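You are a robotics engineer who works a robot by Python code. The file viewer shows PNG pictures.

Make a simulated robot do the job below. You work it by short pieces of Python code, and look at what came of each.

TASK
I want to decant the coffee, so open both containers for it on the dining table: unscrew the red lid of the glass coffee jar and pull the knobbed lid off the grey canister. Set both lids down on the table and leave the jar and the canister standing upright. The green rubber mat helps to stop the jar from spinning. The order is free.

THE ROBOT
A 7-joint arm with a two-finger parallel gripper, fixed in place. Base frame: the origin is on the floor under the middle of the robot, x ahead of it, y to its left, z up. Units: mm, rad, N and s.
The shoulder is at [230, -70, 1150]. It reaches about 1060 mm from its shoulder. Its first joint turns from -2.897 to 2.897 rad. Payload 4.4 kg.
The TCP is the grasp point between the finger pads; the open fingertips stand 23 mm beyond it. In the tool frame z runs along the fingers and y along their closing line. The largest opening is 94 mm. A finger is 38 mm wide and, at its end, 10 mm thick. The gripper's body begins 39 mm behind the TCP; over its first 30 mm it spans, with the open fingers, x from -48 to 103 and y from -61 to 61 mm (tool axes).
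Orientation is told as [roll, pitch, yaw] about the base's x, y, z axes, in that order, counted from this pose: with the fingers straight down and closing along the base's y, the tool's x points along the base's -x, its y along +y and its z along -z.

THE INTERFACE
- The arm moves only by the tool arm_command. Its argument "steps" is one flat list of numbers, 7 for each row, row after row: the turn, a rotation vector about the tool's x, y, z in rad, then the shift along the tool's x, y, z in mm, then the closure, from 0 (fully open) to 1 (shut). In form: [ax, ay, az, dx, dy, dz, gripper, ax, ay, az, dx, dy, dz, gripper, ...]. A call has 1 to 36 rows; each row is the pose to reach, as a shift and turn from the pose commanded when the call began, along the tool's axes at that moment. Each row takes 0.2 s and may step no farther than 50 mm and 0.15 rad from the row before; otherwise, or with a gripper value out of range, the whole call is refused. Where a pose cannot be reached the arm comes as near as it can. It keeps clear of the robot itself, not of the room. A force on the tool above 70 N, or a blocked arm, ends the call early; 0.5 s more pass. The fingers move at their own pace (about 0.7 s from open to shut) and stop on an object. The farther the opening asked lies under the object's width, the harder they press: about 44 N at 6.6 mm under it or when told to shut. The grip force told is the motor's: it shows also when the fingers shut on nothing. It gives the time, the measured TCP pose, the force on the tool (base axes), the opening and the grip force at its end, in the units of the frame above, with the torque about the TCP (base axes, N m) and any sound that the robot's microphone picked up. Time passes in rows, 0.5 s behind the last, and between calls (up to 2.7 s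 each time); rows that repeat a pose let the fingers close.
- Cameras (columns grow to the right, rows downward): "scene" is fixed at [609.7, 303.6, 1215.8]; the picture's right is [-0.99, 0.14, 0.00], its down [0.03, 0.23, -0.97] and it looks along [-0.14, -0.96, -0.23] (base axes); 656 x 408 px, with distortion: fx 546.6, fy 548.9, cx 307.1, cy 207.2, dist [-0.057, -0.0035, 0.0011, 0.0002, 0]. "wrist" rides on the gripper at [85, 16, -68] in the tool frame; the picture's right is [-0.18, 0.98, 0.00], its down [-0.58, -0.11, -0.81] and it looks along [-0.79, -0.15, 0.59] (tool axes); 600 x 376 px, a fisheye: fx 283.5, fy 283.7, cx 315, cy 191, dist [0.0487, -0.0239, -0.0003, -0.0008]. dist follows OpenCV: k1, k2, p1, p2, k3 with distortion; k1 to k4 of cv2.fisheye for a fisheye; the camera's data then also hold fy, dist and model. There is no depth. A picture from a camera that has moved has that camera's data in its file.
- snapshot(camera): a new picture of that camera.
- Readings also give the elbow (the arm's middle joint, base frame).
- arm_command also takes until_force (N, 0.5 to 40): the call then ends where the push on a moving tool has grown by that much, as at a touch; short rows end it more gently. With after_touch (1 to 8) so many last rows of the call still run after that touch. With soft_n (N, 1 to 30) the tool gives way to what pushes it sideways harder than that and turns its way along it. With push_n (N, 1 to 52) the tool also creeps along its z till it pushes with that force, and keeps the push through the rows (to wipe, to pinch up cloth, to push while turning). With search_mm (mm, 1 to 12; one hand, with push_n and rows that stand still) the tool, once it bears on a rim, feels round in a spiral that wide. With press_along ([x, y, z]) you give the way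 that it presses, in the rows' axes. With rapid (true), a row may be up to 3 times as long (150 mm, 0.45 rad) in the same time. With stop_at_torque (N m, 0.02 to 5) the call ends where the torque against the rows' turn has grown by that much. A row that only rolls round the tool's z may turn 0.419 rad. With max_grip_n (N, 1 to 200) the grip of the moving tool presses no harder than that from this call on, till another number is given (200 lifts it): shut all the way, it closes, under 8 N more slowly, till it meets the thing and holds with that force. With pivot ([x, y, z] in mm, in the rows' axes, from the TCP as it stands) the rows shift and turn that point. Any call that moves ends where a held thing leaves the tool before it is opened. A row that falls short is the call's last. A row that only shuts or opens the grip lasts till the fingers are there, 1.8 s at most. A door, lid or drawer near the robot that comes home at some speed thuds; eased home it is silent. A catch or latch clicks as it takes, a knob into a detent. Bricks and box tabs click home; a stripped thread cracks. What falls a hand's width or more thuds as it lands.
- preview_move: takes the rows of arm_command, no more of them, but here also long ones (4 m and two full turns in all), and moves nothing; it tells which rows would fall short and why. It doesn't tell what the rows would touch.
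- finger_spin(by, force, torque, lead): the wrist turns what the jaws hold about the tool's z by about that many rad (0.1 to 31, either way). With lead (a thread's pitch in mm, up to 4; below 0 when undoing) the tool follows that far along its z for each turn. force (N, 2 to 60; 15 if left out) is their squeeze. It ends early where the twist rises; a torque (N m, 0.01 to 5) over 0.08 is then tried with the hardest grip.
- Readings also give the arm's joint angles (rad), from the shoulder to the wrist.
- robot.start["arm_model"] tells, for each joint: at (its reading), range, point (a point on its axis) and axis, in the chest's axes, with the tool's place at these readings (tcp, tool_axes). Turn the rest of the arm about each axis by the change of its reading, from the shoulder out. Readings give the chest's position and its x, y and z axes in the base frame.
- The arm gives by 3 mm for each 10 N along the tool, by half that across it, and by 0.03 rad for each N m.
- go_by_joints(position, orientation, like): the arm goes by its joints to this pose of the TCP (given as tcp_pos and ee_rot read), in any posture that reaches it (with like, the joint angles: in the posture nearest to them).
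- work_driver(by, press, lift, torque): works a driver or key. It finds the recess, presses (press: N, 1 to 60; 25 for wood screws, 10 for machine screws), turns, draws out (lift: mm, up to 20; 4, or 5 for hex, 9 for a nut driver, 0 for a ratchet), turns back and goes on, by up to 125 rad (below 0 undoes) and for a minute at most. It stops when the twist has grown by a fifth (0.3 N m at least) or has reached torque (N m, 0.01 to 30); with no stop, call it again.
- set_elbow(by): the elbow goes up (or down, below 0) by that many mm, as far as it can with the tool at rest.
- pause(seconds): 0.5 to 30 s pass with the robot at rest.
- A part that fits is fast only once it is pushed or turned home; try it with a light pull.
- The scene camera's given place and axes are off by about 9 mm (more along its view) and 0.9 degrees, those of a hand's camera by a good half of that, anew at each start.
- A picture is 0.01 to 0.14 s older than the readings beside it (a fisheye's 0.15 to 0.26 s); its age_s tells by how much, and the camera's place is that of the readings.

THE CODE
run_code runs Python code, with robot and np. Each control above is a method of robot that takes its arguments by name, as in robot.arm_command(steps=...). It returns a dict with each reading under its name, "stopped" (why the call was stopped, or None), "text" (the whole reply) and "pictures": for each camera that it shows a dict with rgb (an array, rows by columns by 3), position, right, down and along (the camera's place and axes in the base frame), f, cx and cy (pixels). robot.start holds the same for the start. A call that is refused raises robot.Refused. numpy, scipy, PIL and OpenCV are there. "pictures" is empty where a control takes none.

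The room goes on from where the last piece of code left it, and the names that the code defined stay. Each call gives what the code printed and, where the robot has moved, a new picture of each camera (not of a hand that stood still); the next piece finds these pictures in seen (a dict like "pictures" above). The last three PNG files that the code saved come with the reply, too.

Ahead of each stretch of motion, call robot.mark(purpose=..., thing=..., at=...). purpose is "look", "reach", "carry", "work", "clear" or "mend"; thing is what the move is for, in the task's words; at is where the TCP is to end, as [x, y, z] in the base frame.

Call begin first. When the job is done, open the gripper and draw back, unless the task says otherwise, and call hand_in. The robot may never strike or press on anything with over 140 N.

Request:
begin()

```text
The code runs in /workdir/runs/start0.
t: 0.0
tcp_pos: [97.3, -461.5, 1091.7]
ee_rot: [0.001, 0.0, 0.0]
contact_force: [-0.3, 0.4, 0.0]
moment: [0.03, 0.01, 0.0]
grip_width: 94.0
grasp_force: 0.0
joint angles: [1.859, 0.243, -0.047, 2.325, 0.021, 0.574, -1.922]
elbow: [183.8, -213.8, 1593.2]
chest position: [231.1, -1.1, 1149.9]
chest axes: [[1.0, -0.0002, -0.0007], [0.0002, 1.0, 0.0008], [0.0007, -0.0008, 1.0]]
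at 0 s; pictures: scene, wrist
```

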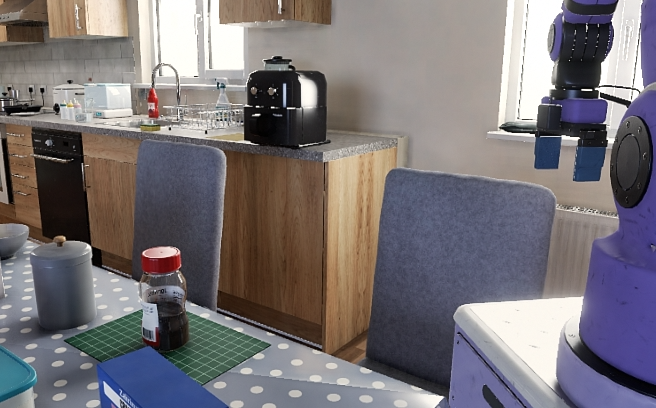

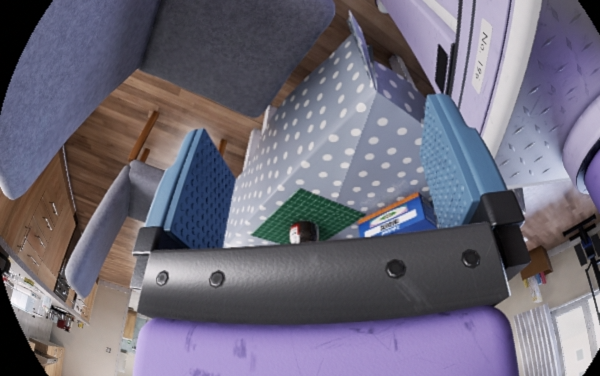

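```python
import cv2, json
from PIL import Image
st=robot.start
print(st.keys())
print(st['arm_model'])
for k,p in st['pictures'].items():
    print(k,{a:b for a,b in p.items() if a!='rgb'})
s=st['pictures']['scene']['rgb']
Image.fromarray(s[200:408,0:330]).resize((1320,832),Image.LANCZOS).save('a.png')
Image.fromarray(st['pictures']['wrist']['rgb']).resize((1500,940),Image.LANCZOS).save('b.png')
```

```text
dict_keys(['stopped', 'text', 't', 'tcp_pos', 'ee_rot', 'contact_force', 'moment', 'grip_width', 'grasp_force', 'joint angles', 'elbow', 'chest position', 'chest axes', 'pictures', 'arm_model'])
{'at': [1.85843, 0.2426, -0.04695, 2.32408, 0.02094, 0.57491, -1.92126], 'range': [[-2.86234, 2.86234], [-1.46608, 2.05949], [-2.56563, 2.56563], [0.03491, 2.56563], [-2.86234, 2.86234], [-2.00713, 2.00713], [-3.00197, 3.00197]], 'point': [[-0.7, -69.2, -159.5], [-0.8, -69.0, 0.5], [-10.4, -101.1, 136.3], [-46.2, -214.5, 443.3], [-82.2, -315.4, 355.1], [-134.6, -459.3, 119.2], [-134.5, -459.4, 49.2]], 'axis': [[0.0007, -0.0008, -1.0], [0.9589, -0.2837, 0.0009], [-0.0688, -0.2295, 0.9709], [0.9449, -0.3271, -0.0104], [-0.1863, -0.5117, -0.8387], [0.9391, -0.3436, 0.001], [0.0006, -0.0013, -1.0]], 'slides': [False, False, False, False, False, False, False], 'tcp': [-134.5, -459.6, -57.8], 'tool_axes': [[-1.0, 0.0003, -0.0006], [0.0003, 1.0, -0.0013], [0.0006, -0.0013, -1.0]]}
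scene {'position': array([ 609.7,  303.6, 1215.8]), 'right': array([-0.9896,  0.1439,  0.    ]), 'down': array([ 0.0335,  0.2307, -0.9724]), 'along': array([-0.1399, -0.9623, -0.2331]), 'f': 546.6, 'cx': 307.1, 'cy': 207.2, 'fy': 548.9, 'dist': array([-0.057 , -0.0035,  0.0011,  0.0002,  0.    ]), 'model': 'radial', 'age_s': 0.118}
wrist {'position': array([  12. , -444.3, 1159.3]), 'right': array([ 1.844e-01,  9.828e-01, -1.000e-04]), 'down': array([ 0.5816, -0.109 ,  0.8061]), 'along': array([ 0.7922, -0.1487, -0.5919]), 'f': 283.5, 'cx': 315.0, 'cy': 191.0, 'fy': 283.7, 'dist': array([ 0.0487, -0.0239, -0.0003, -0.0008]), 'model': 'fisheye', 'age_s': 0.186}
at 0 s; pictures: a.png, b.png
```

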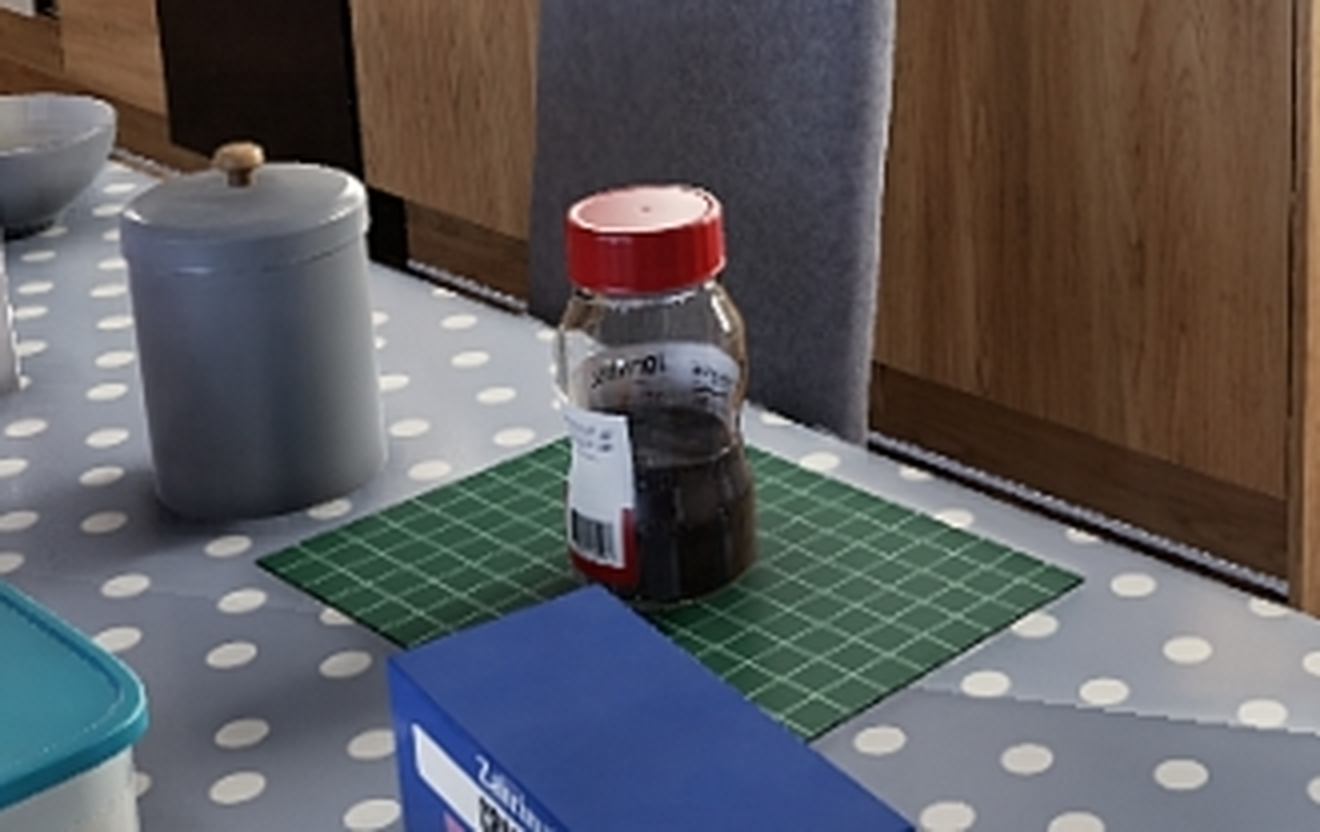

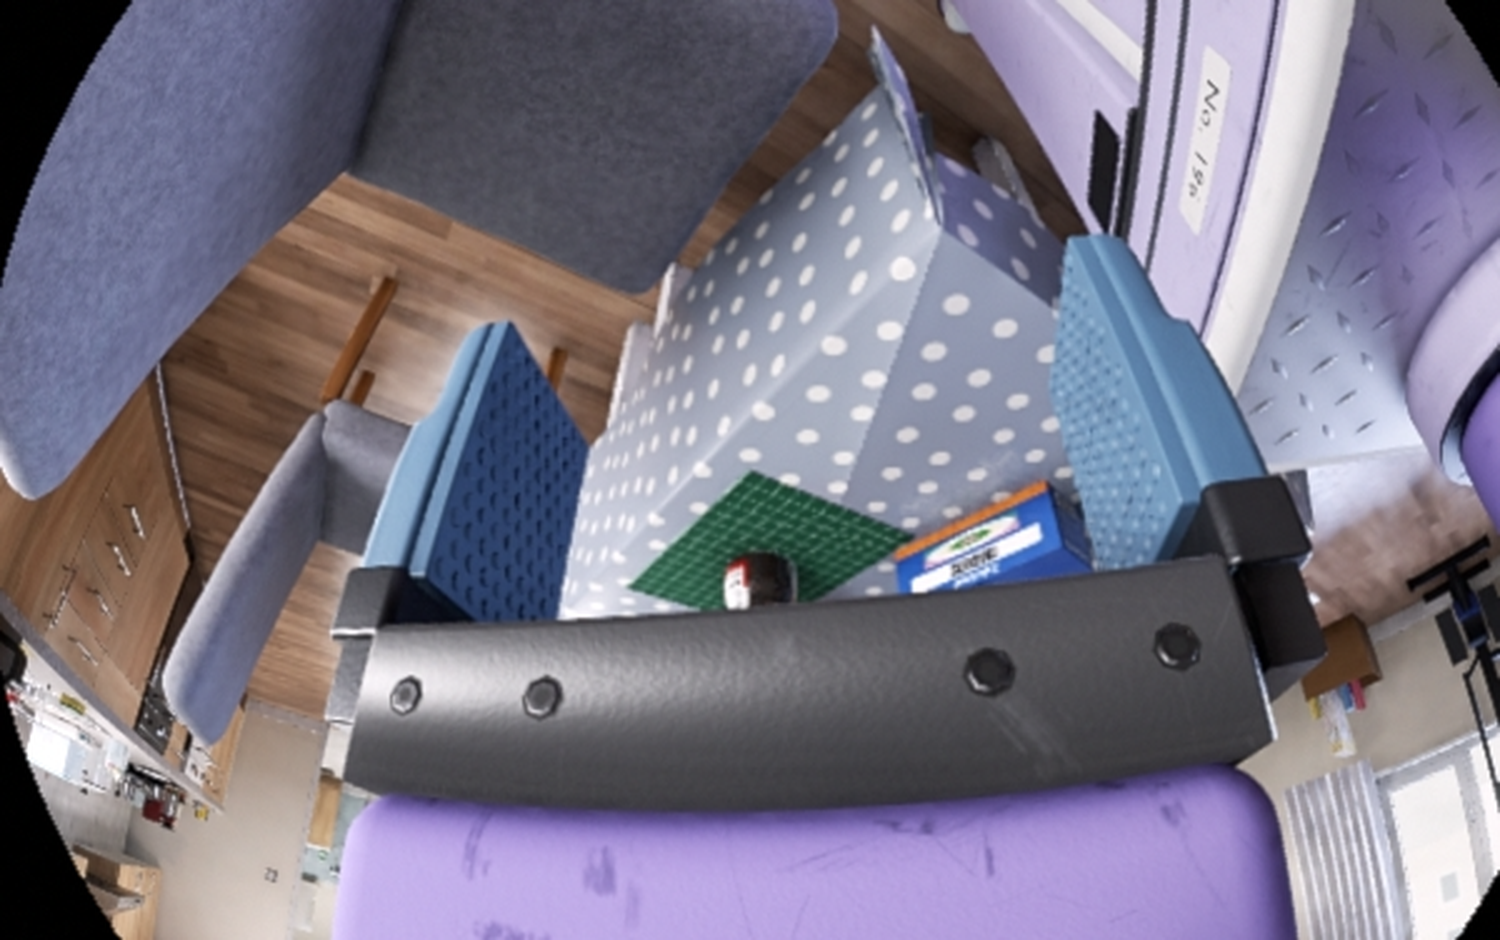

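```python
from scipy.spatial.transform import Rotation as Ro
np.set_printoptions(precision=3,suppress=True)
def Kmat(p): return np.array([[p['f'],0,p['cx']],[0,p['fy'],p['cy']],[0,0,1.]])
def Rc(p):
    R=np.array([p['right'],p['down'],p['along']]).T
    u,_,v=np.linalg.svd(R); return u@v
def ray(p,u,v):
    pt=np.array([[[u,v]]],float)
    if p['model']=='fisheye':
        x=(u-p['cx'])/p['f'];y=(v-p['cy'])/p['fy'];td=np.hypot(x,y);k=p['dist'];t=td
        for i in range(30): t=t-(t*(1+k[0]*t**2+k[1]*t**4+k[2]*t**6+k[3]*t**8)-td)/(1+3*k[0]*t**2+5*k[1]*t**4+7*k[2]*t**6+9*k[3]*t**8)
        d=np.array([x/td*np.sin(t),y/td*np.sin(t),np.cos(t)])
    else:
        x,y=cv2.undistortPoints(pt,Kmat(p),np.array(p['dist']))[0,0]; d=np.array([x,y,1]); d/=np.linalg.norm(d)
    return np.array(p['position'],float),Rc(p)@d
def proj(p,P):
    P=np.atleast_2d(P); c=(P-p['position'])@Rc(p)
    if p['model']=='fisheye':
        r=np.hypot(c[:,0],c[:,1]);t=np.arctan2(r,c[:,2]);k=p['dist'];td=t*(1+k[0]*t**2+k[1]*t**4+k[2]*t**6+k[3]*t**8)
        return np.c_[p['cx']+p['f']*td*c[:,0]/r,p['cy']+p['fy']*td*c[:,1]/r]
    return cv2.projectPoints(c,np.zeros(3),np.zeros(3),Kmat(p),np.array(p['dist']))[0][:,0]
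def tri(*rs):
    A=sum(np.eye(3)-np.outer(d,d) for o,d in rs);b=sum((np.eye(3)-np.outer(d,d))@o for o,d in rs)
    X=np.linalg.solve(A,b);return X,[round(np.linalg.norm(np.cross(X-o,d)),1) for o,d in rs]
def onz(p,u,v,z):
    o,d=ray(p,u,v);return o+d*(z-o[2])/d[2]
S0=st['pictures']['scene'];W0=st['pictures']['wrist']
sa=lambda x,y:((x+.5)/4-.5,(y+.5)/4-.5+200)
wb=lambda x,y:((x+.5)/2.5-.5,(y+.5)/2.5-.5)
print(tri(ray(S0,*sa(1084,579)),ray(W0,*wb(752,470))))
print(tri(ray(S0,*sa(810,742)),ray(W0,*wb(912,538))))
print(tri(ray(S0,*sa(662,555)),ray(W0,*wb(760,575))))
```

```text
(array([ 544.711, -581.158,  750.688]), [np.float64(3.6), np.float64(3.6)])
(array([ 659.896, -433.011,  772.037]), [np.float64(0.4), np.float64(0.4)])
(array([ 732.453, -614.002,  760.254]), [np.float64(1.8), np.float64(1.8)])
at 0 s; pictures: none, as the robot has not moved
```

```python
for z in (750,760):
    print('z',z)
    for n,q in dict(matL=(257,563),matR=(1084,579),matN=(810,742),jarb=(663,560),canb=(272,474),bowl=(10,225),edge1=(1320,618),edge2=(370,262)).items(): print(n,onz(S0,*sa(*q),z))
    for n,q in dict(m1=(752,470),m2=(912,538),m3=(628,586),tc=(940,225),box1=(895,552),box2=(1045,483),box3=(1075,500)).items(): print(n,onz(W0,*wb(*q),z))
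def atxy(p,u,v,xy):
    o,d=ray(p,u,v);t=(np.array(xy)-o[:2])@d[:2]/(d[:2]@d[:2]);return o+t*d
j=onz(S0,*sa(663,560),755)[:2];c=onz(S0,*sa(272,474),755)[:2]
for q in [(645,208),(566,215),(724,208),(648,268)]:print(atxy(S0,*sa(*q),j))
for q in [(238,145),(213,157),(264,155),(239,182),(121,215),(366,195)]:print(atxy(S0,*sa(*q),c))
```

```text
z 750
matL [ 920.738 -653.494  750.   ]
matR [ 545.97 -589.29  750.  ]
matN [ 662.632 -470.34   750.   ]
jarb [ 735.385 -633.409  750.   ]
canb [ 940.12  -751.825  750.   ]
bowl [ 1228.722 -1182.859   750.   ]
edge1 [ 447.771 -539.285  750.   ]
edge2 [  964.938 -1073.362   750.   ]
m1 [ 540.328 -578.927  750.   ]
m2 [ 695.99  -432.189  750.   ]
m3 [ 748.684 -788.725  750.   ]
tc [ 293.312 -392.209  750.   ]
box1 [ 723.222 -452.925  750.   ]
box2 [ 616.419 -290.262  750.   ]
box3 [ 655.215 -252.349  750.   ]
z 760
matL [ 914.061 -632.946  760.   ]
matR [ 547.339 -570.121  760.   ]
matN [ 661.496 -453.725  760.   ]
jarb [ 732.686 -613.293  760.   ]
canb [ 933.026 -729.166  760.   ]
bowl [ 1215.432 -1150.947   760.   ]
edge1 [ 451.247 -521.19   760.   ]
edge2 [  957.312 -1043.801   760.   ]
m1 [ 527.42  -575.638  760.   ]
m2 [ 679.279 -432.484  760.   ]
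m3 [ 730.686 -780.31   760.   ]
tc [ 286.439 -393.481  760.   ]
box1 [ 705.845 -452.714  760.   ]
box2 [ 601.652 -294.026  760.   ]
box3 [ 639.5   -257.039  760.   ]
[ 731.233 -623.719  921.161]
[ 763.993 -618.338  921.227]
[ 697.847 -626.78   918.664]
[ 731.669 -623.663  893.825]
[ 934.996 -740.987  923.544]
[ 946.009 -737.447  919.12 ]
[ 924.432 -744.143  917.231]
[ 936.301 -740.581  905.384]
[ 986.016 -722.36   897.011]
[ 881.472 -754.646  892.092]
at 0 s; pictures: none, as the robot has not moved
```

```python
Image.fromarray(s[0:204,480:656]).resize((880,1020),Image.LANCZOS).save('a.png')
Image.fromarray(s).resize((1640,1020),Image.LANCZOS).save('b.png')
am=st['arm_model'];CP=np.array(st['chest position']);CA=np.array(st['chest axes']).T
def fk(q):
    R=np.eye(3);t=np.zeros(3);pts=[]
    for i in range(7):
        p=np.array(am['point'][i]);a=np.array(am['axis'][i]);a=a/np.linalg.norm(a)
        pts.append(CP+CA@(R@p+t))
        Ri=Ro.from_rotvec(a*(q[i]-am['at'][i])).as_matrix()
        t=t+R@(p-Ri@p);R=R@Ri
    return CP+CA@(R@np.array(am['tcp'])+t),CA@R@np.array(am['tool_axes']).T,np.array(pts)
R0=np.diag([-1.,1,-1])
def Rof(e): return Ro.from_euler('xyz',e).as_matrix()@R0
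def eof(R): return Ro.from_matrix(R@R0.T).as_euler('xyz')
for q4 in (0.035,0.2,0.3,0.4,0.5,0.7,1.0):
    q=list(am['at']);q[3]=q4;P=fk(q)[2];print(q4,np.linalg.norm(P[5]-P[1]))
print(fk(st['joint angles']))
help(robot.preview_move)
```

```text
0.035 881.3131426851661
0.2 883.9594692733924
0.3 882.6466848896214
0.4 879.1356144282054
0.5 873.4351288363694
0.7 855.5290386242511
1.0 812.7873058108052
(array([  96.331, -460.238, 1091.423]), array([[-1.,  0.,  0.],
       [ 0.,  1., -0.],
       [-0., -0., -1.]]), array([[ 230.275,  -70.172,  990.345],
       [ 230.287,  -70.1  , 1150.345],
       [ 220.741, -102.354, 1286.113],
       [ 185.032, -216.089, 1593.   ],
       [ 148.922, -316.777, 1504.603],
       [  96.333, -460.149, 1268.423],
       [  96.393, -460.165, 1198.423]]))
Help on function call in module __main__:

call(**given)
at 0 s; pictures: a.png, b.png
```

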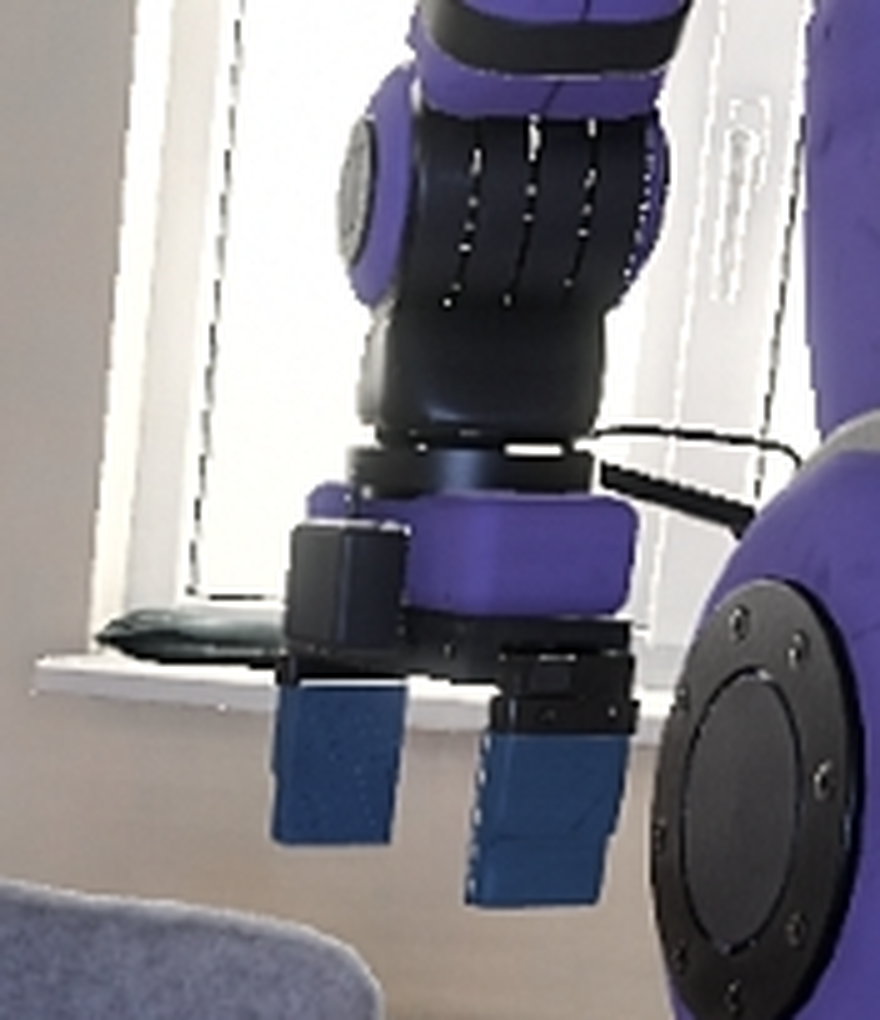

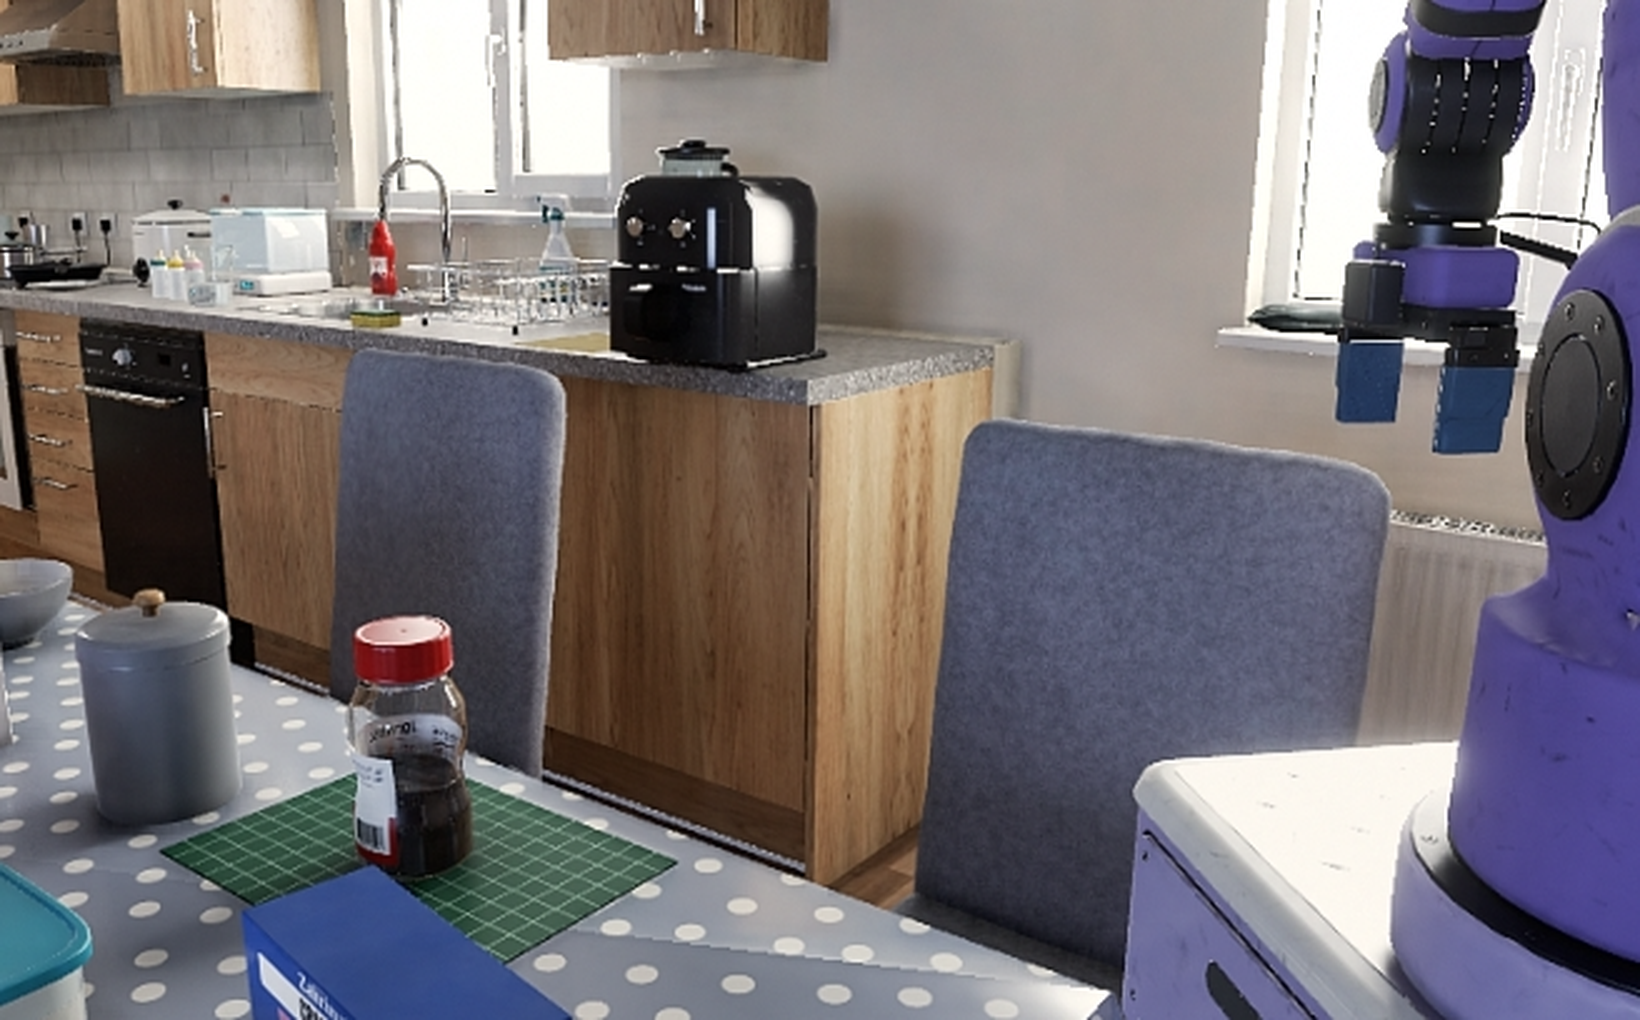

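```python
last=st; log=[]
cmdP=np.array(st['tcp_pos'],float);cmdR=Rof(st['ee_rot'])
def rows_of(poses,P=None,R=None):
    P=cmdP if P is None else P;R=cmdR if R is None else R
    out=[];prev=np.zeros(3)
    for p,r,g in poses:
        rv=Ro.from_matrix(R.T@r).as_rotvec();n=np.linalg.norm(rv)
        if n>1e-6:
            alt=rv/n*(n-2*np.pi)
            if np.linalg.norm(alt-prev)<np.linalg.norm(rv-prev): rv=alt
        prev=rv
        out+=list(rv)+list(R.T@(np.array(p)-P))+[g]
    return [float(x) for x in out]
def go(poses,**kw):
    global last,cmdP,cmdR
    r=robot.arm_command(steps=rows_of(poses),**kw);last=r;log.append(r)
    if r['stopped'] or 'push_n' in kw or 'soft_n' in kw:
        cmdP=np.array(r['tcp_pos'],float);cmdR=Rof(r['ee_rot'])
    else: cmdP=np.array(poses[-1][0],float);cmdR=poses[-1][1]
    print(r['text']);return r
def ease(n,a=0.25):
    t=(np.arange(n)+.5)/n;v=np.minimum(1,np.minimum(t,1-t)/a);return np.cumsum(v)/v.sum()
def Ryaw(y): return Rof([0,0,y])
A=cmdP.copy();B=np.array([540,-565,1085.])
poses=[(A+(B-A)*u,Ryaw(-0.45*u),0) for u in ease(13)]
print(robot.preview_move(steps=rows_of(poses))['text'])
robot.mark(purpose='reach',thing='red lid of the glass coffee jar',at=[734,-623,918])
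r1=go(poses)
W1=r1['pictures']['wrist']
Image.fromarray(W1['rgb']).resize((1800,1128),Image.LANCZOS).save('a.png')
```

```text
every row is in reach
t: 3.7
tcp_pos: [539.2, -563.9, 1085.3]
ee_rot: [-0.001, 0.0, -0.449]
contact_force: [0.0, 0.1, 0.2]
moment: [-0.02, 0.01, -0.01]
grip_width: 94.0
grasp_force: 0.1
joint angles: [1.012, 0.517, -0.002, 1.869, 0.002, 0.756, -0.567]
elbow: [370.1, -295.6, 1535.0]
joints allow a turn about the tool's z of: [4.538, -3.316]
chest position: [231.6, -1.3, 1149.7]
chest axes: [[1.0, 0.0, -0.0011], [0.0, 1.0, 0.001], [0.0011, -0.001, 1.0]]
Traceback (most recent call last):
  File "code5", line 30, in <module>
    W1=r1['pictures']['wrist']
       ~~~~~~~~~~~~~~^^^^^^^^^
KeyError: 'wrist'
at 4 s; pictures: scene, wrist
```

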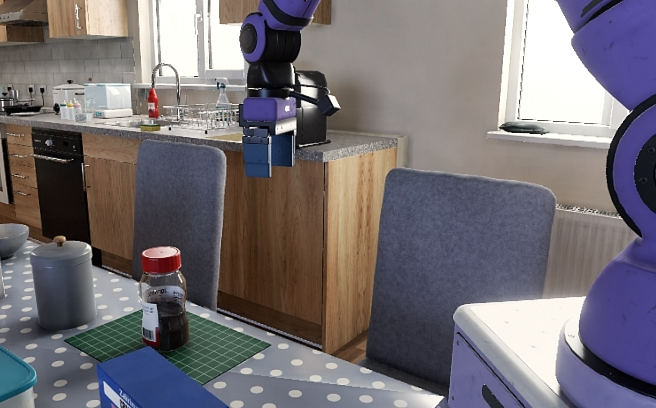

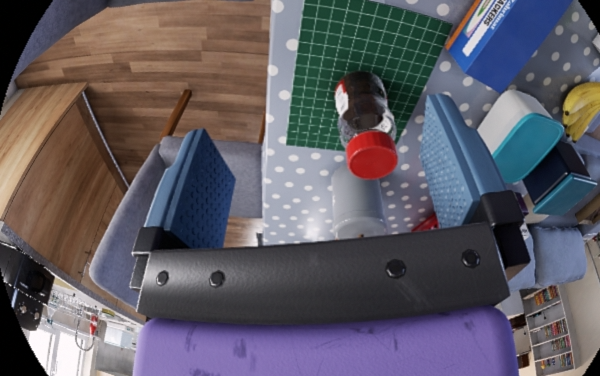

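```python
W1=seen['wrist'];S1=seen['scene']
def crop(p,x0,y0,x1,y1,k,fn,pts=None,curves=None):
    im=np.array(Image.fromarray(p['rgb'][y0:y1,x0:x1]).resize(((x1-x0)*k,(y1-y0)*k),Image.BICUBIC))
    f=lambda q:((np.array(q)-[x0,y0]+.5)*k-.5)
    for q in (pts if pts is not None else []): cv2.circle(im,tuple(int(round(a)) for a in f(q)),3,(255,255,0),-1)
    for c in (curves or []): cv2.polylines(im,[np.round(f(c)).astype(np.int32)],False,(0,255,0),1,cv2.LINE_AA)
    Image.fromarray(im).save(fn)
    return lambda x,y:((x+.5)/k-.5+x0,(y+.5)/k-.5+y0)
c1=crop(W1,260,0,600,250,4,'a.png')
c2=crop(S1,220,90,350,190,8,'b.png',pts=proj(S1,[np.array(last['tcp_pos'])+Rof(last['ee_rot'])@[a,b,23] for a in(-19,19) for b in (-57,-47,47,57)]))
```

```text
at 4 s; pictures: a.png, b.png
```

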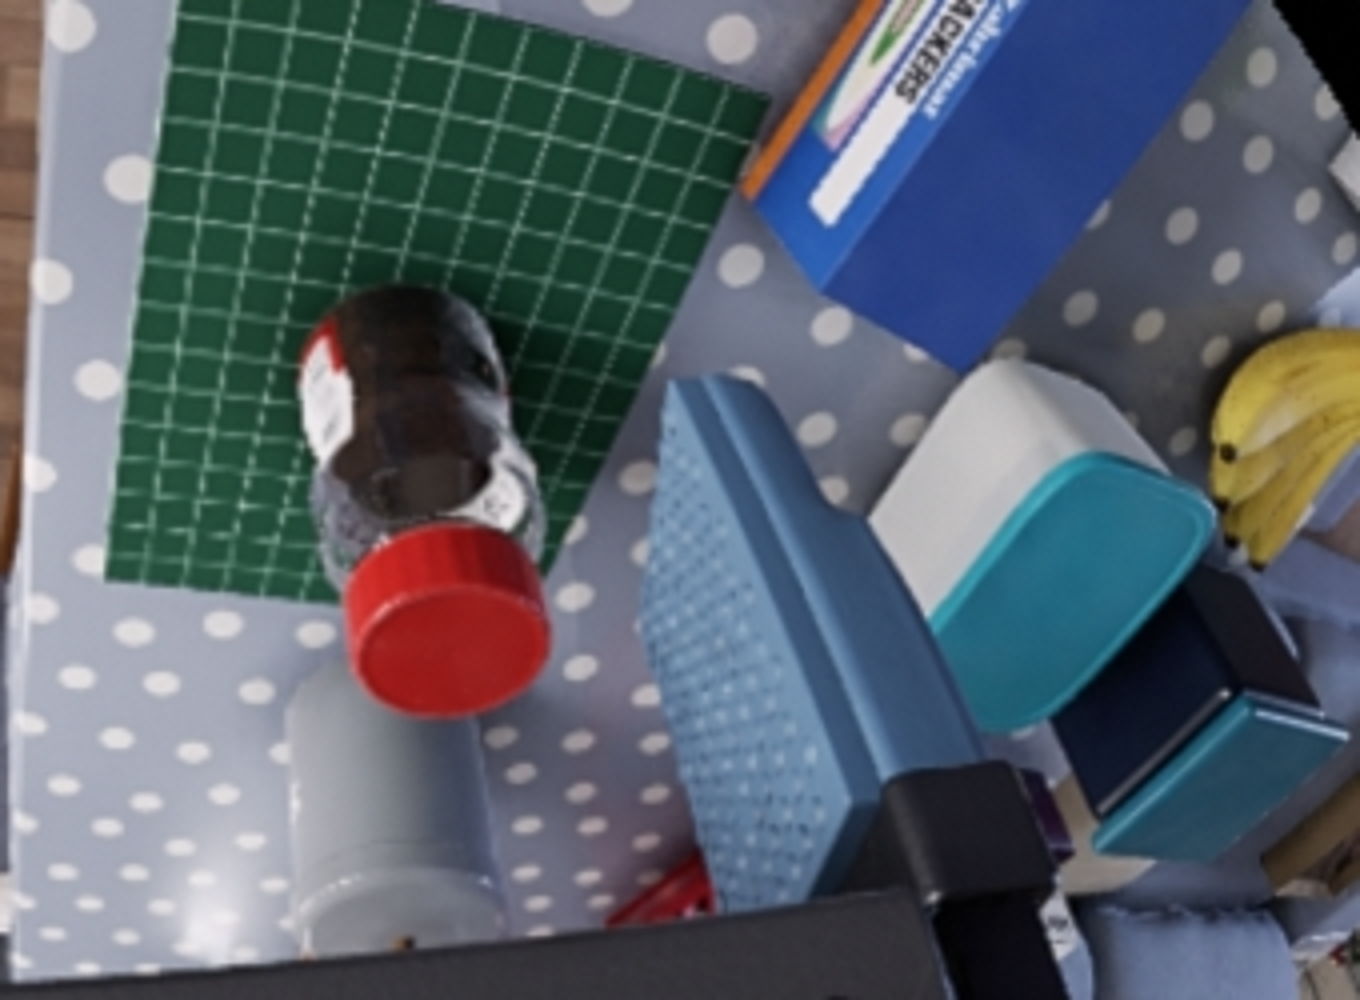

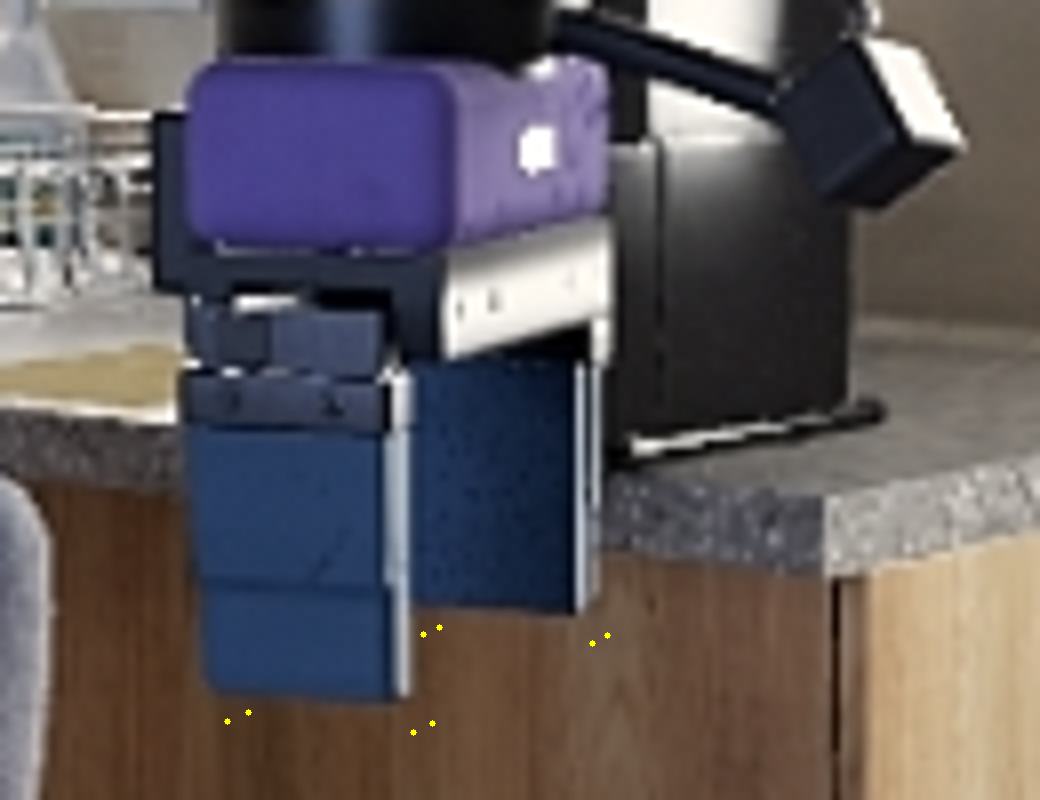

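```python
from scipy.optimize import least_squares
T0=(np.array(st['tcp_pos']),Rof(st['ee_rot']));T1=(np.array(r1['tcp_pos']),Rof(r1['ee_rot']))
def corr(p,x):
    e=x[:6] if p['model']!='fisheye' else x[6:12]
    R=Rc(p);q=dict(p);q['position']=np.array(p['position'])+R@e[:3];R2=R@Ro.from_rotvec(e[3:]).as_matrix()
    q['right'],q['down'],q['along']=R2.T;return q
s5=lambda x,y:((x+.5)/5-.5+480,(y+.5)/5-.5)
tp=lambda T,v:T[0]+T[1]@np.array(v,float)
known=[(S1,c2(208,693),tp(T1,[-18,57,23]),1),(S1,c2(392,702),tp(T1,[18,57,23]),1),(S1,c2(577,614),tp(T1,[18,-47,23]),1),
(S0,s5(478,908),tp(T0,[-18,57,23]),1),(S0,s5(600,903),tp(T0,[18,57,23]),1),(S0,s5(280,844),tp(T0,[-18,-47,23]),1),(S0,s5(392,842),tp(T0,[18,-47,23]),1),
(W0,wb(510,322),tp(T0,[18,-47,23]),3),(W0,wb(1068,238),tp(T0,[18,47,23]),3)]
obs={'matR':[(S0,sa(1084,579)),(W0,wb(752,470))],'matN':[(W0,wb(912,538)),(W1,c1(770,97))],'matF':[(W0,wb(628,586)),(W1,c1(105,580))],
'boxT1':[(S0,sa(597,585)),(W1,c1(822,292))],'boxT2':[(S0,sa(390,657)),(W1,c1(962,374))],'boxB':[(W0,wb(895,552)),(W1,c1(740,188))],
'lid':[(S0,sa(645,208)),(W1,c1(452,652))],'stem':[(S0,sa(239,183)),(W1,c1(404,943))]}
def BA(verbose=True):
    names=list(obs);X0=np.array([tri(*[ray(p,*uv) for p,uv in obs[n]])[0] for n in names])
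    def res(x):
        r=list(x[:3]/[5,5,8])+list(x[3:6]/0.01)+list(x[6:9]/3)+list(x[9:12]/0.006)
        for p,uv,P,sg in known: r+=list((proj(corr(p,x),P)[0]-uv)/sg)
        X=x[12:].reshape(-1,3)
        for n,P in zip(names,X):
            for p,uv in obs[n]: r+=list((proj(corr(p,x),P)[0]-uv)/0.7)
        zs=[P[2] for n,P in zip(names,X) if n.startswith('mat')]
        r+=list((np.array(zs)-np.mean(zs))/0.5)
        return np.array(r)
    so=least_squares(res,np.r_[np.zeros(12),X0.ravel()],x_scale='jac')
    sd=np.sqrt(np.diag(np.linalg.inv(so.jac.T@so.jac)))
    if verbose:
        print(so.x[:12],so.cost,np.abs(so.fun).max())
        for n,P,d in zip(names,so.x[12:].reshape(-1,3),sd[12:].reshape(-1,3)):print(n,P,d)
    return so.x[:12],dict(zip(names,so.x[12:].reshape(-1,3))),so
cx,PT,so=BA();print(so.fun)
```

```text
[ 1.442  0.56  13.813 -0.004  0.001 -0.007 -1.739  0.022  0.391 -0.003
  0.001 -0.003] 7.646108567222217 1.7266524157003262
matR [ 541.164 -580.169  752.493] [1.551 2.37  2.045]
matN [ 694.57  -431.049  752.597] [2.124 2.139 2.134]
matF [ 753.542 -793.419  752.535] [2.251 2.611 2.142]
boxT1 [ 728.433 -452.908  828.389] [1.464 1.854 1.872]
boxT2 [ 792.082 -409.26   827.682] [1.621 2.059 1.989]
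boxB [ 726.963 -454.807  750.291] [3.45  2.218 4.506]
lid [ 722.842 -610.705  919.197] [1.693 1.674 1.813]
stem [ 926.474 -736.356  898.008] [3.215 2.982 2.481]
[ 0.288  0.112  1.727 -0.431  0.138 -0.74  -0.58   0.007  0.13  -0.559
  0.104 -0.442  0.484 -0.134 -0.128  0.231 -0.276  0.191  0.884 -0.472
 -1.327  0.129  1.272  0.026 -0.975  0.153 -0.349 -0.208 -0.166  0.135
  0.067 -0.179  0.127  0.133  1.241 -0.459 -0.626  0.384 -0.951  0.601
  0.486 -0.47  -0.231 -0.17  -0.063 -0.263  0.073  0.064  0.023  0.104
 -0.3   -0.056  0.165 -0.038  0.214  0.247  0.057  0.237  0.005  0.009
  0.002  0.011 -0.097  0.111 -0.014]
at 4 s; pictures: none, as the robot has not moved
```

```python
def circ(c,r,z,n=80):
    a=np.linspace(0,2*np.pi,n);return np.c_[c[0]+r*np.cos(a),c[1]+r*np.sin(a),np.full(n,z)]
J=PT['lid'][:2];C=PT['stem'][:2]
cs=[circ(J,32,919),circ(J,32,894),circ(J,39,752.5),circ(C,53,750),circ(C,54,888)]
Sc=corr(S1,cx);Wc=corr(W1,cx)
c3=crop(Sc,20,225,200,360,7,'a.png',curves=[proj(Sc,c) for c in cs])
crop(Wc,310,60,430,250,6,'b.png',curves=[proj(Wc,c) for c in cs])
```

```text
at 4 s; pictures: a.png, b.png
```

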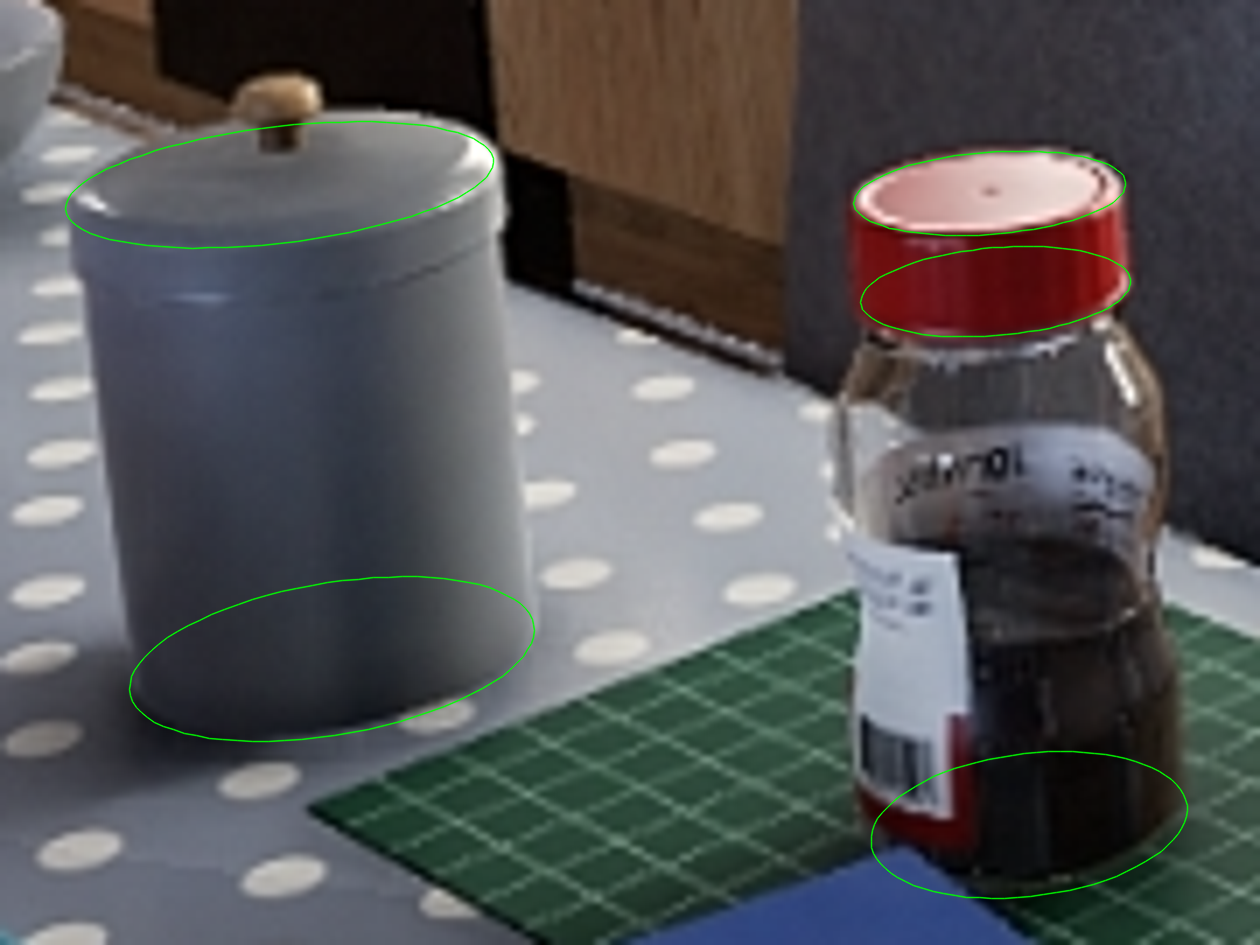

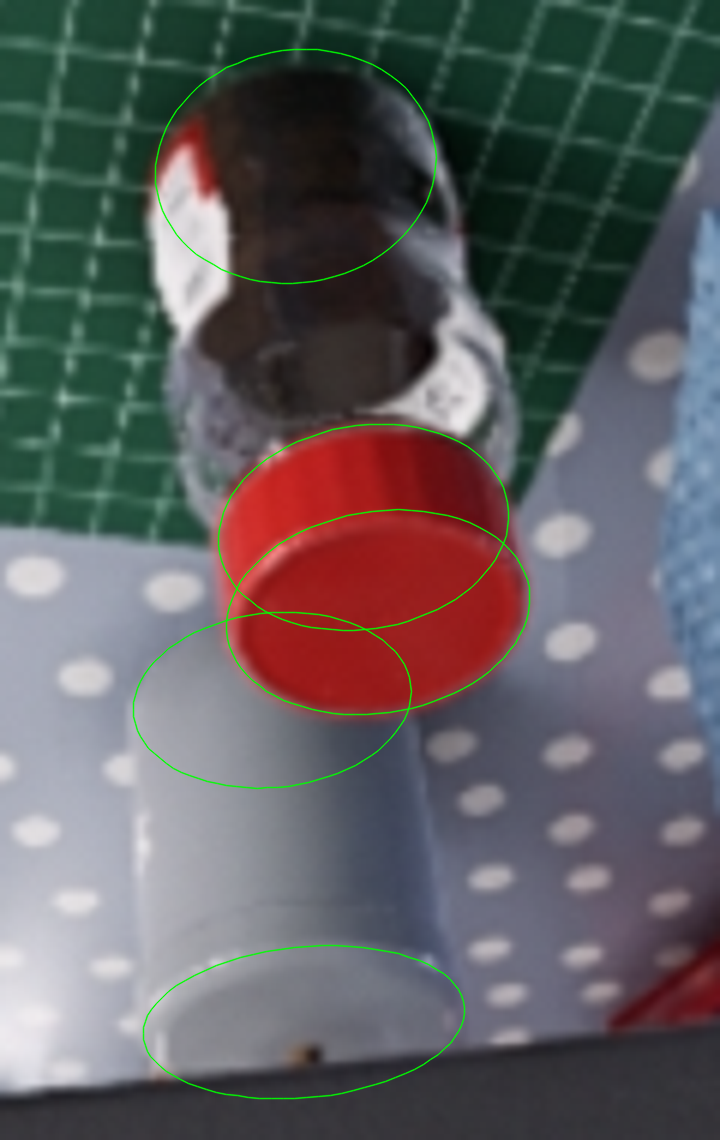

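```python
A=cmdP.copy();B=np.array([723,-611,968.])
poses=[]
for u in ease(26,0.16):
    p=A+(B-A)*u;p[:2]=A[:2]+(B-A)[:2]*(1-(1-u)**1.4)
    poses.append((p,Ryaw(-0.45-3.15*u),0))
print(robot.preview_move(steps=rows_of(poses))['text'])
r2=go(poses)
```

```text
code9:5: RuntimeWarning: invalid value encountered in scalar power
  p=A+(B-A)*u;p[:2]=A[:2]+(B-A)[:2]*(1-(1-u)**1.4)
Traceback (most recent call last):
  File "code9", line 7, in <module>
    print(robot.preview_move(steps=rows_of(poses))['text'])
          ~~~~~~~~~~~~~~~~~~^^^^^^^^^^^^^^^^^^^^^^
Refused: NaN is not a number from -1500 to 1500
at 4 s; pictures: none, as the robot has not moved
```

```python
def ease(n,a=0.25):
    t=(np.arange(n)+.5)/n;v=np.minimum(1,np.minimum(t,1-t)/a);return np.clip(np.cumsum(v)/v.sum(),0,1)
poses=[]
for u in ease(26,0.16):
    p=A+(B-A)*u;p[:2]=A[:2]+(B-A)[:2]*(1-(1-u)**1.4)
    poses.append((p,Ryaw(-0.45-3.15*u),0))
t=robot.preview_move(steps=rows_of(poses))['text'];print(t)
if 'every row' in t: r2=go(poses)
```

```text
every row is in reach
t: 9.4
tcp_pos: [722.0, -610.0, 967.7]
ee_rot: [-0.002, -0.001, 2.684]
contact_force: [0.5, 1.3, -0.3]
moment: [0.01, -0.02, 0.01]
grip_width: 94.0
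grasp_force: 0.0
joint angles: [0.431, 1.047, -0.696, 1.396, 0.742, 0.965, 2.292]
elbow: [600.6, -269.3, 1355.6]
joints allow a turn about the tool's z of: [0.873, -6.283]
chest position: [231.5, -1.6, 1150.0]
chest axes: [[1.0, 0.0, -0.0015], [0.0, 1.0, 0.0011], [0.0015, -0.0011, 1.0]]
at 9 s; pictures: scene, wrist
```

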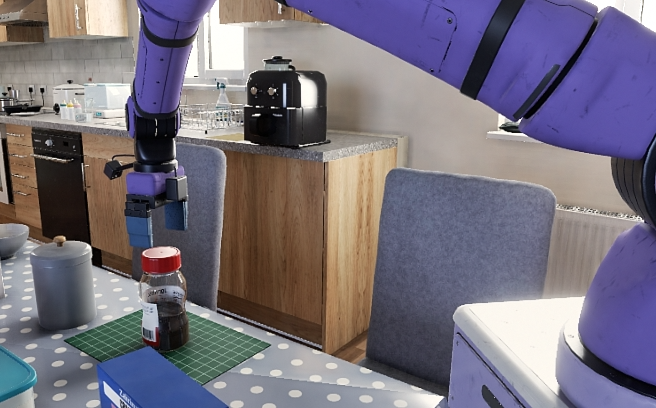

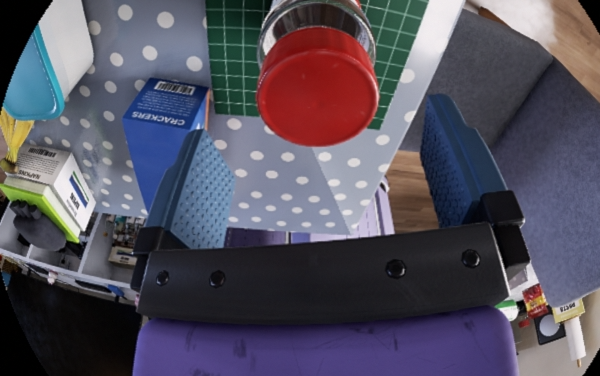

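```python
W2=seen['wrist'];S2=seen['scene'];T2=(np.array(r2['tcp_pos']),Rof(r2['ee_rot']))
Wc=corr(W2,cx);Sc=corr(S2,cx)
c4=crop(Wc,110,0,410,190,5,'a.png',curves=[proj(Wc,c) for c in cs[:2]],pts=proj(Wc,[PT[k] for k in ('lid','matR','matN','boxT1','boxT2')]))
c5=crop(Sc,100,170,220,290,8,'b.png',pts=proj(Sc,[tp(T2,[a,b,23]) for a in(-18,18) for b in (-57,-47,47,57)]))
```

```text
at 9 s; pictures: a.png, b.png
```

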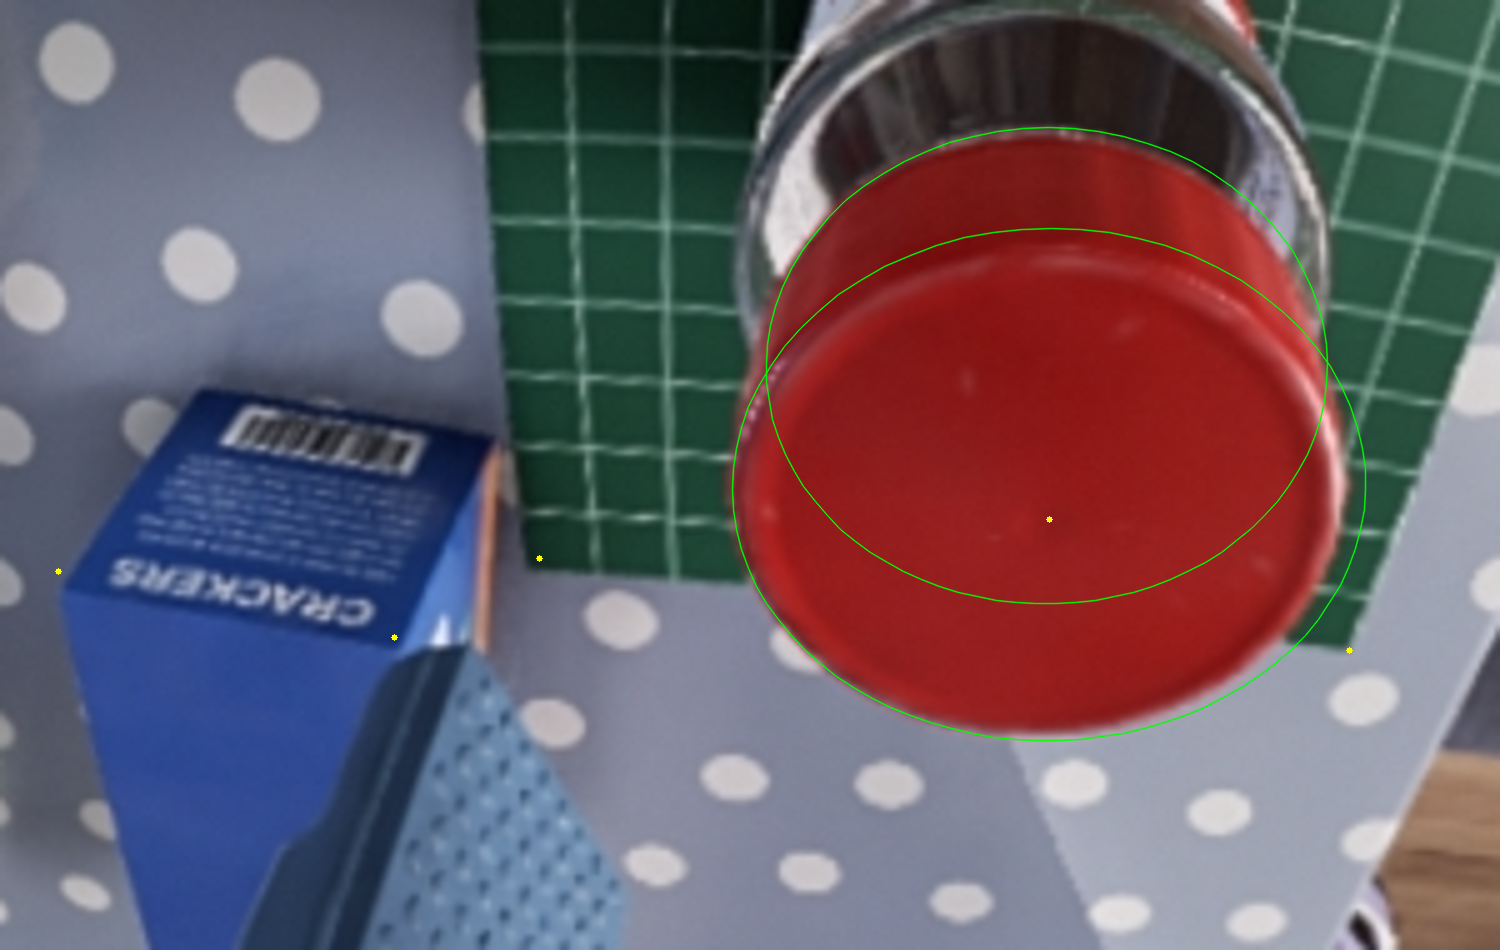

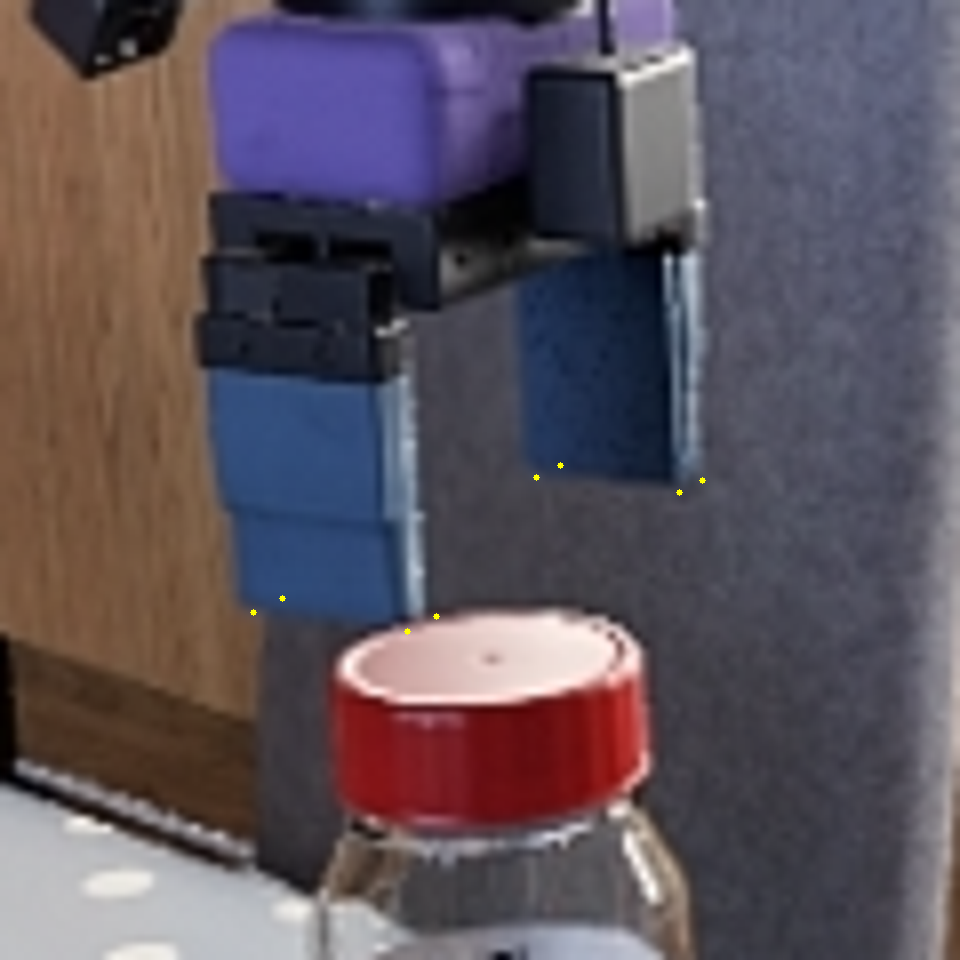

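```python
known+=[(S2,c5(243,603),tp(T2,[18,-57,23]),.7),(S2,c5(400,622),tp(T2,[-18,-57,23]),.7),(S2,c5(672,483),tp(T2,[-18,47,23]),.7),(S2,c5(528,468),tp(T2,[18,47,23]),.7)]
obs['matR'].append((W2,c4(1351,651)));obs['matN'].append((W2,c4(528,570)));obs['boxT1'].append((W2,c4(397,648)));obs['boxT2'].append((W2,c4(60,590)));obs['boxB'].append((W2,c4(500,440)))
cx,PT,so=BA()
from scipy.spatial import ConvexHull
def redhull(p,c,rad):
    k=4;im=cv2.resize(p['rgb'],None,fx=k,fy=k,interpolation=cv2.INTER_CUBIC).astype(float)
    m=((im[...,0]-np.maximum(im[...,1],im[...,2]))>48).astype(np.uint8)
    yy,xx=np.mgrid[:m.shape[0],:m.shape[1]];m[np.hypot(xx/k-c[0],yy/k-c[1])>rad]=0
    cn=max(cv2.findContours(m,cv2.RETR_EXTERNAL,cv2.CHAIN_APPROX_NONE)[0],key=cv2.contourArea)
    return (cn[::8,0]+.5)/k-.5
def sd_hull(pts,model):
    h=ConvexHull(model);return (pts@h.equations[:,:2].T+h.equations[:,2]).max(1)
views=[(W1,redhull(W1,(372,155),32)),(W2,redhull(W2,(318,88),70))]
sp=np.array([c5(*q) for q in [(331,690),(334,740),(338,780),(400,816),(470,824),(560,814),(620,795),(649,750),(647,700),(644,660),(600,617),(520,609),(440,618),(370,641)]])
views+=[(S2,np.repeat(sp,4,0))]
def lidm(y): return np.r_[circ(y,y[2],y[4]),circ(y,y[2],y[3]-2),circ(y,y[2]-.6,y[3]-.6),circ(y,y[2]-2,y[3])]
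f=least_squares(lambda y:np.concatenate([sd_hull(q,proj(corr(p,cx),lidm(y))) for p,q in views]),[723,-611,32,919,894],loss='soft_l1')
print(f.x,np.std(f.fun))
```

```text
[ 0.303 -0.363 15.21  -0.006  0.003 -0.009 -2.098 -0.419 -0.467 -0.001
  0.003 -0.001] 14.129432218192983 2.0459304039017723
matR [ 540.13  -580.959  750.895] [0.917 0.873 1.174]
matN [ 694.7   -427.843  751.177] [0.871 1.088 1.265]
matF [ 752.765 -791.765  750.982] [1.893 1.702 1.325]
boxT1 [ 727.262 -451.689  828.073] [0.691 0.953 0.933]
boxT2 [ 790.414 -407.323  828.229] [0.765 1.123 0.938]
boxB [ 725.451 -452.633  750.651] [0.847 1.174 1.726]
lid [ 721.795 -609.358  918.651] [1.165 1.221 1.258]
stem [ 924.356 -734.236  897.171] [2.048 2.285 1.64 ]
[ 723.588 -610.189   31.67   918.256  892.16 ] 0.5311784683197351
at 9 s; pictures: none, as the robot has not moved
```

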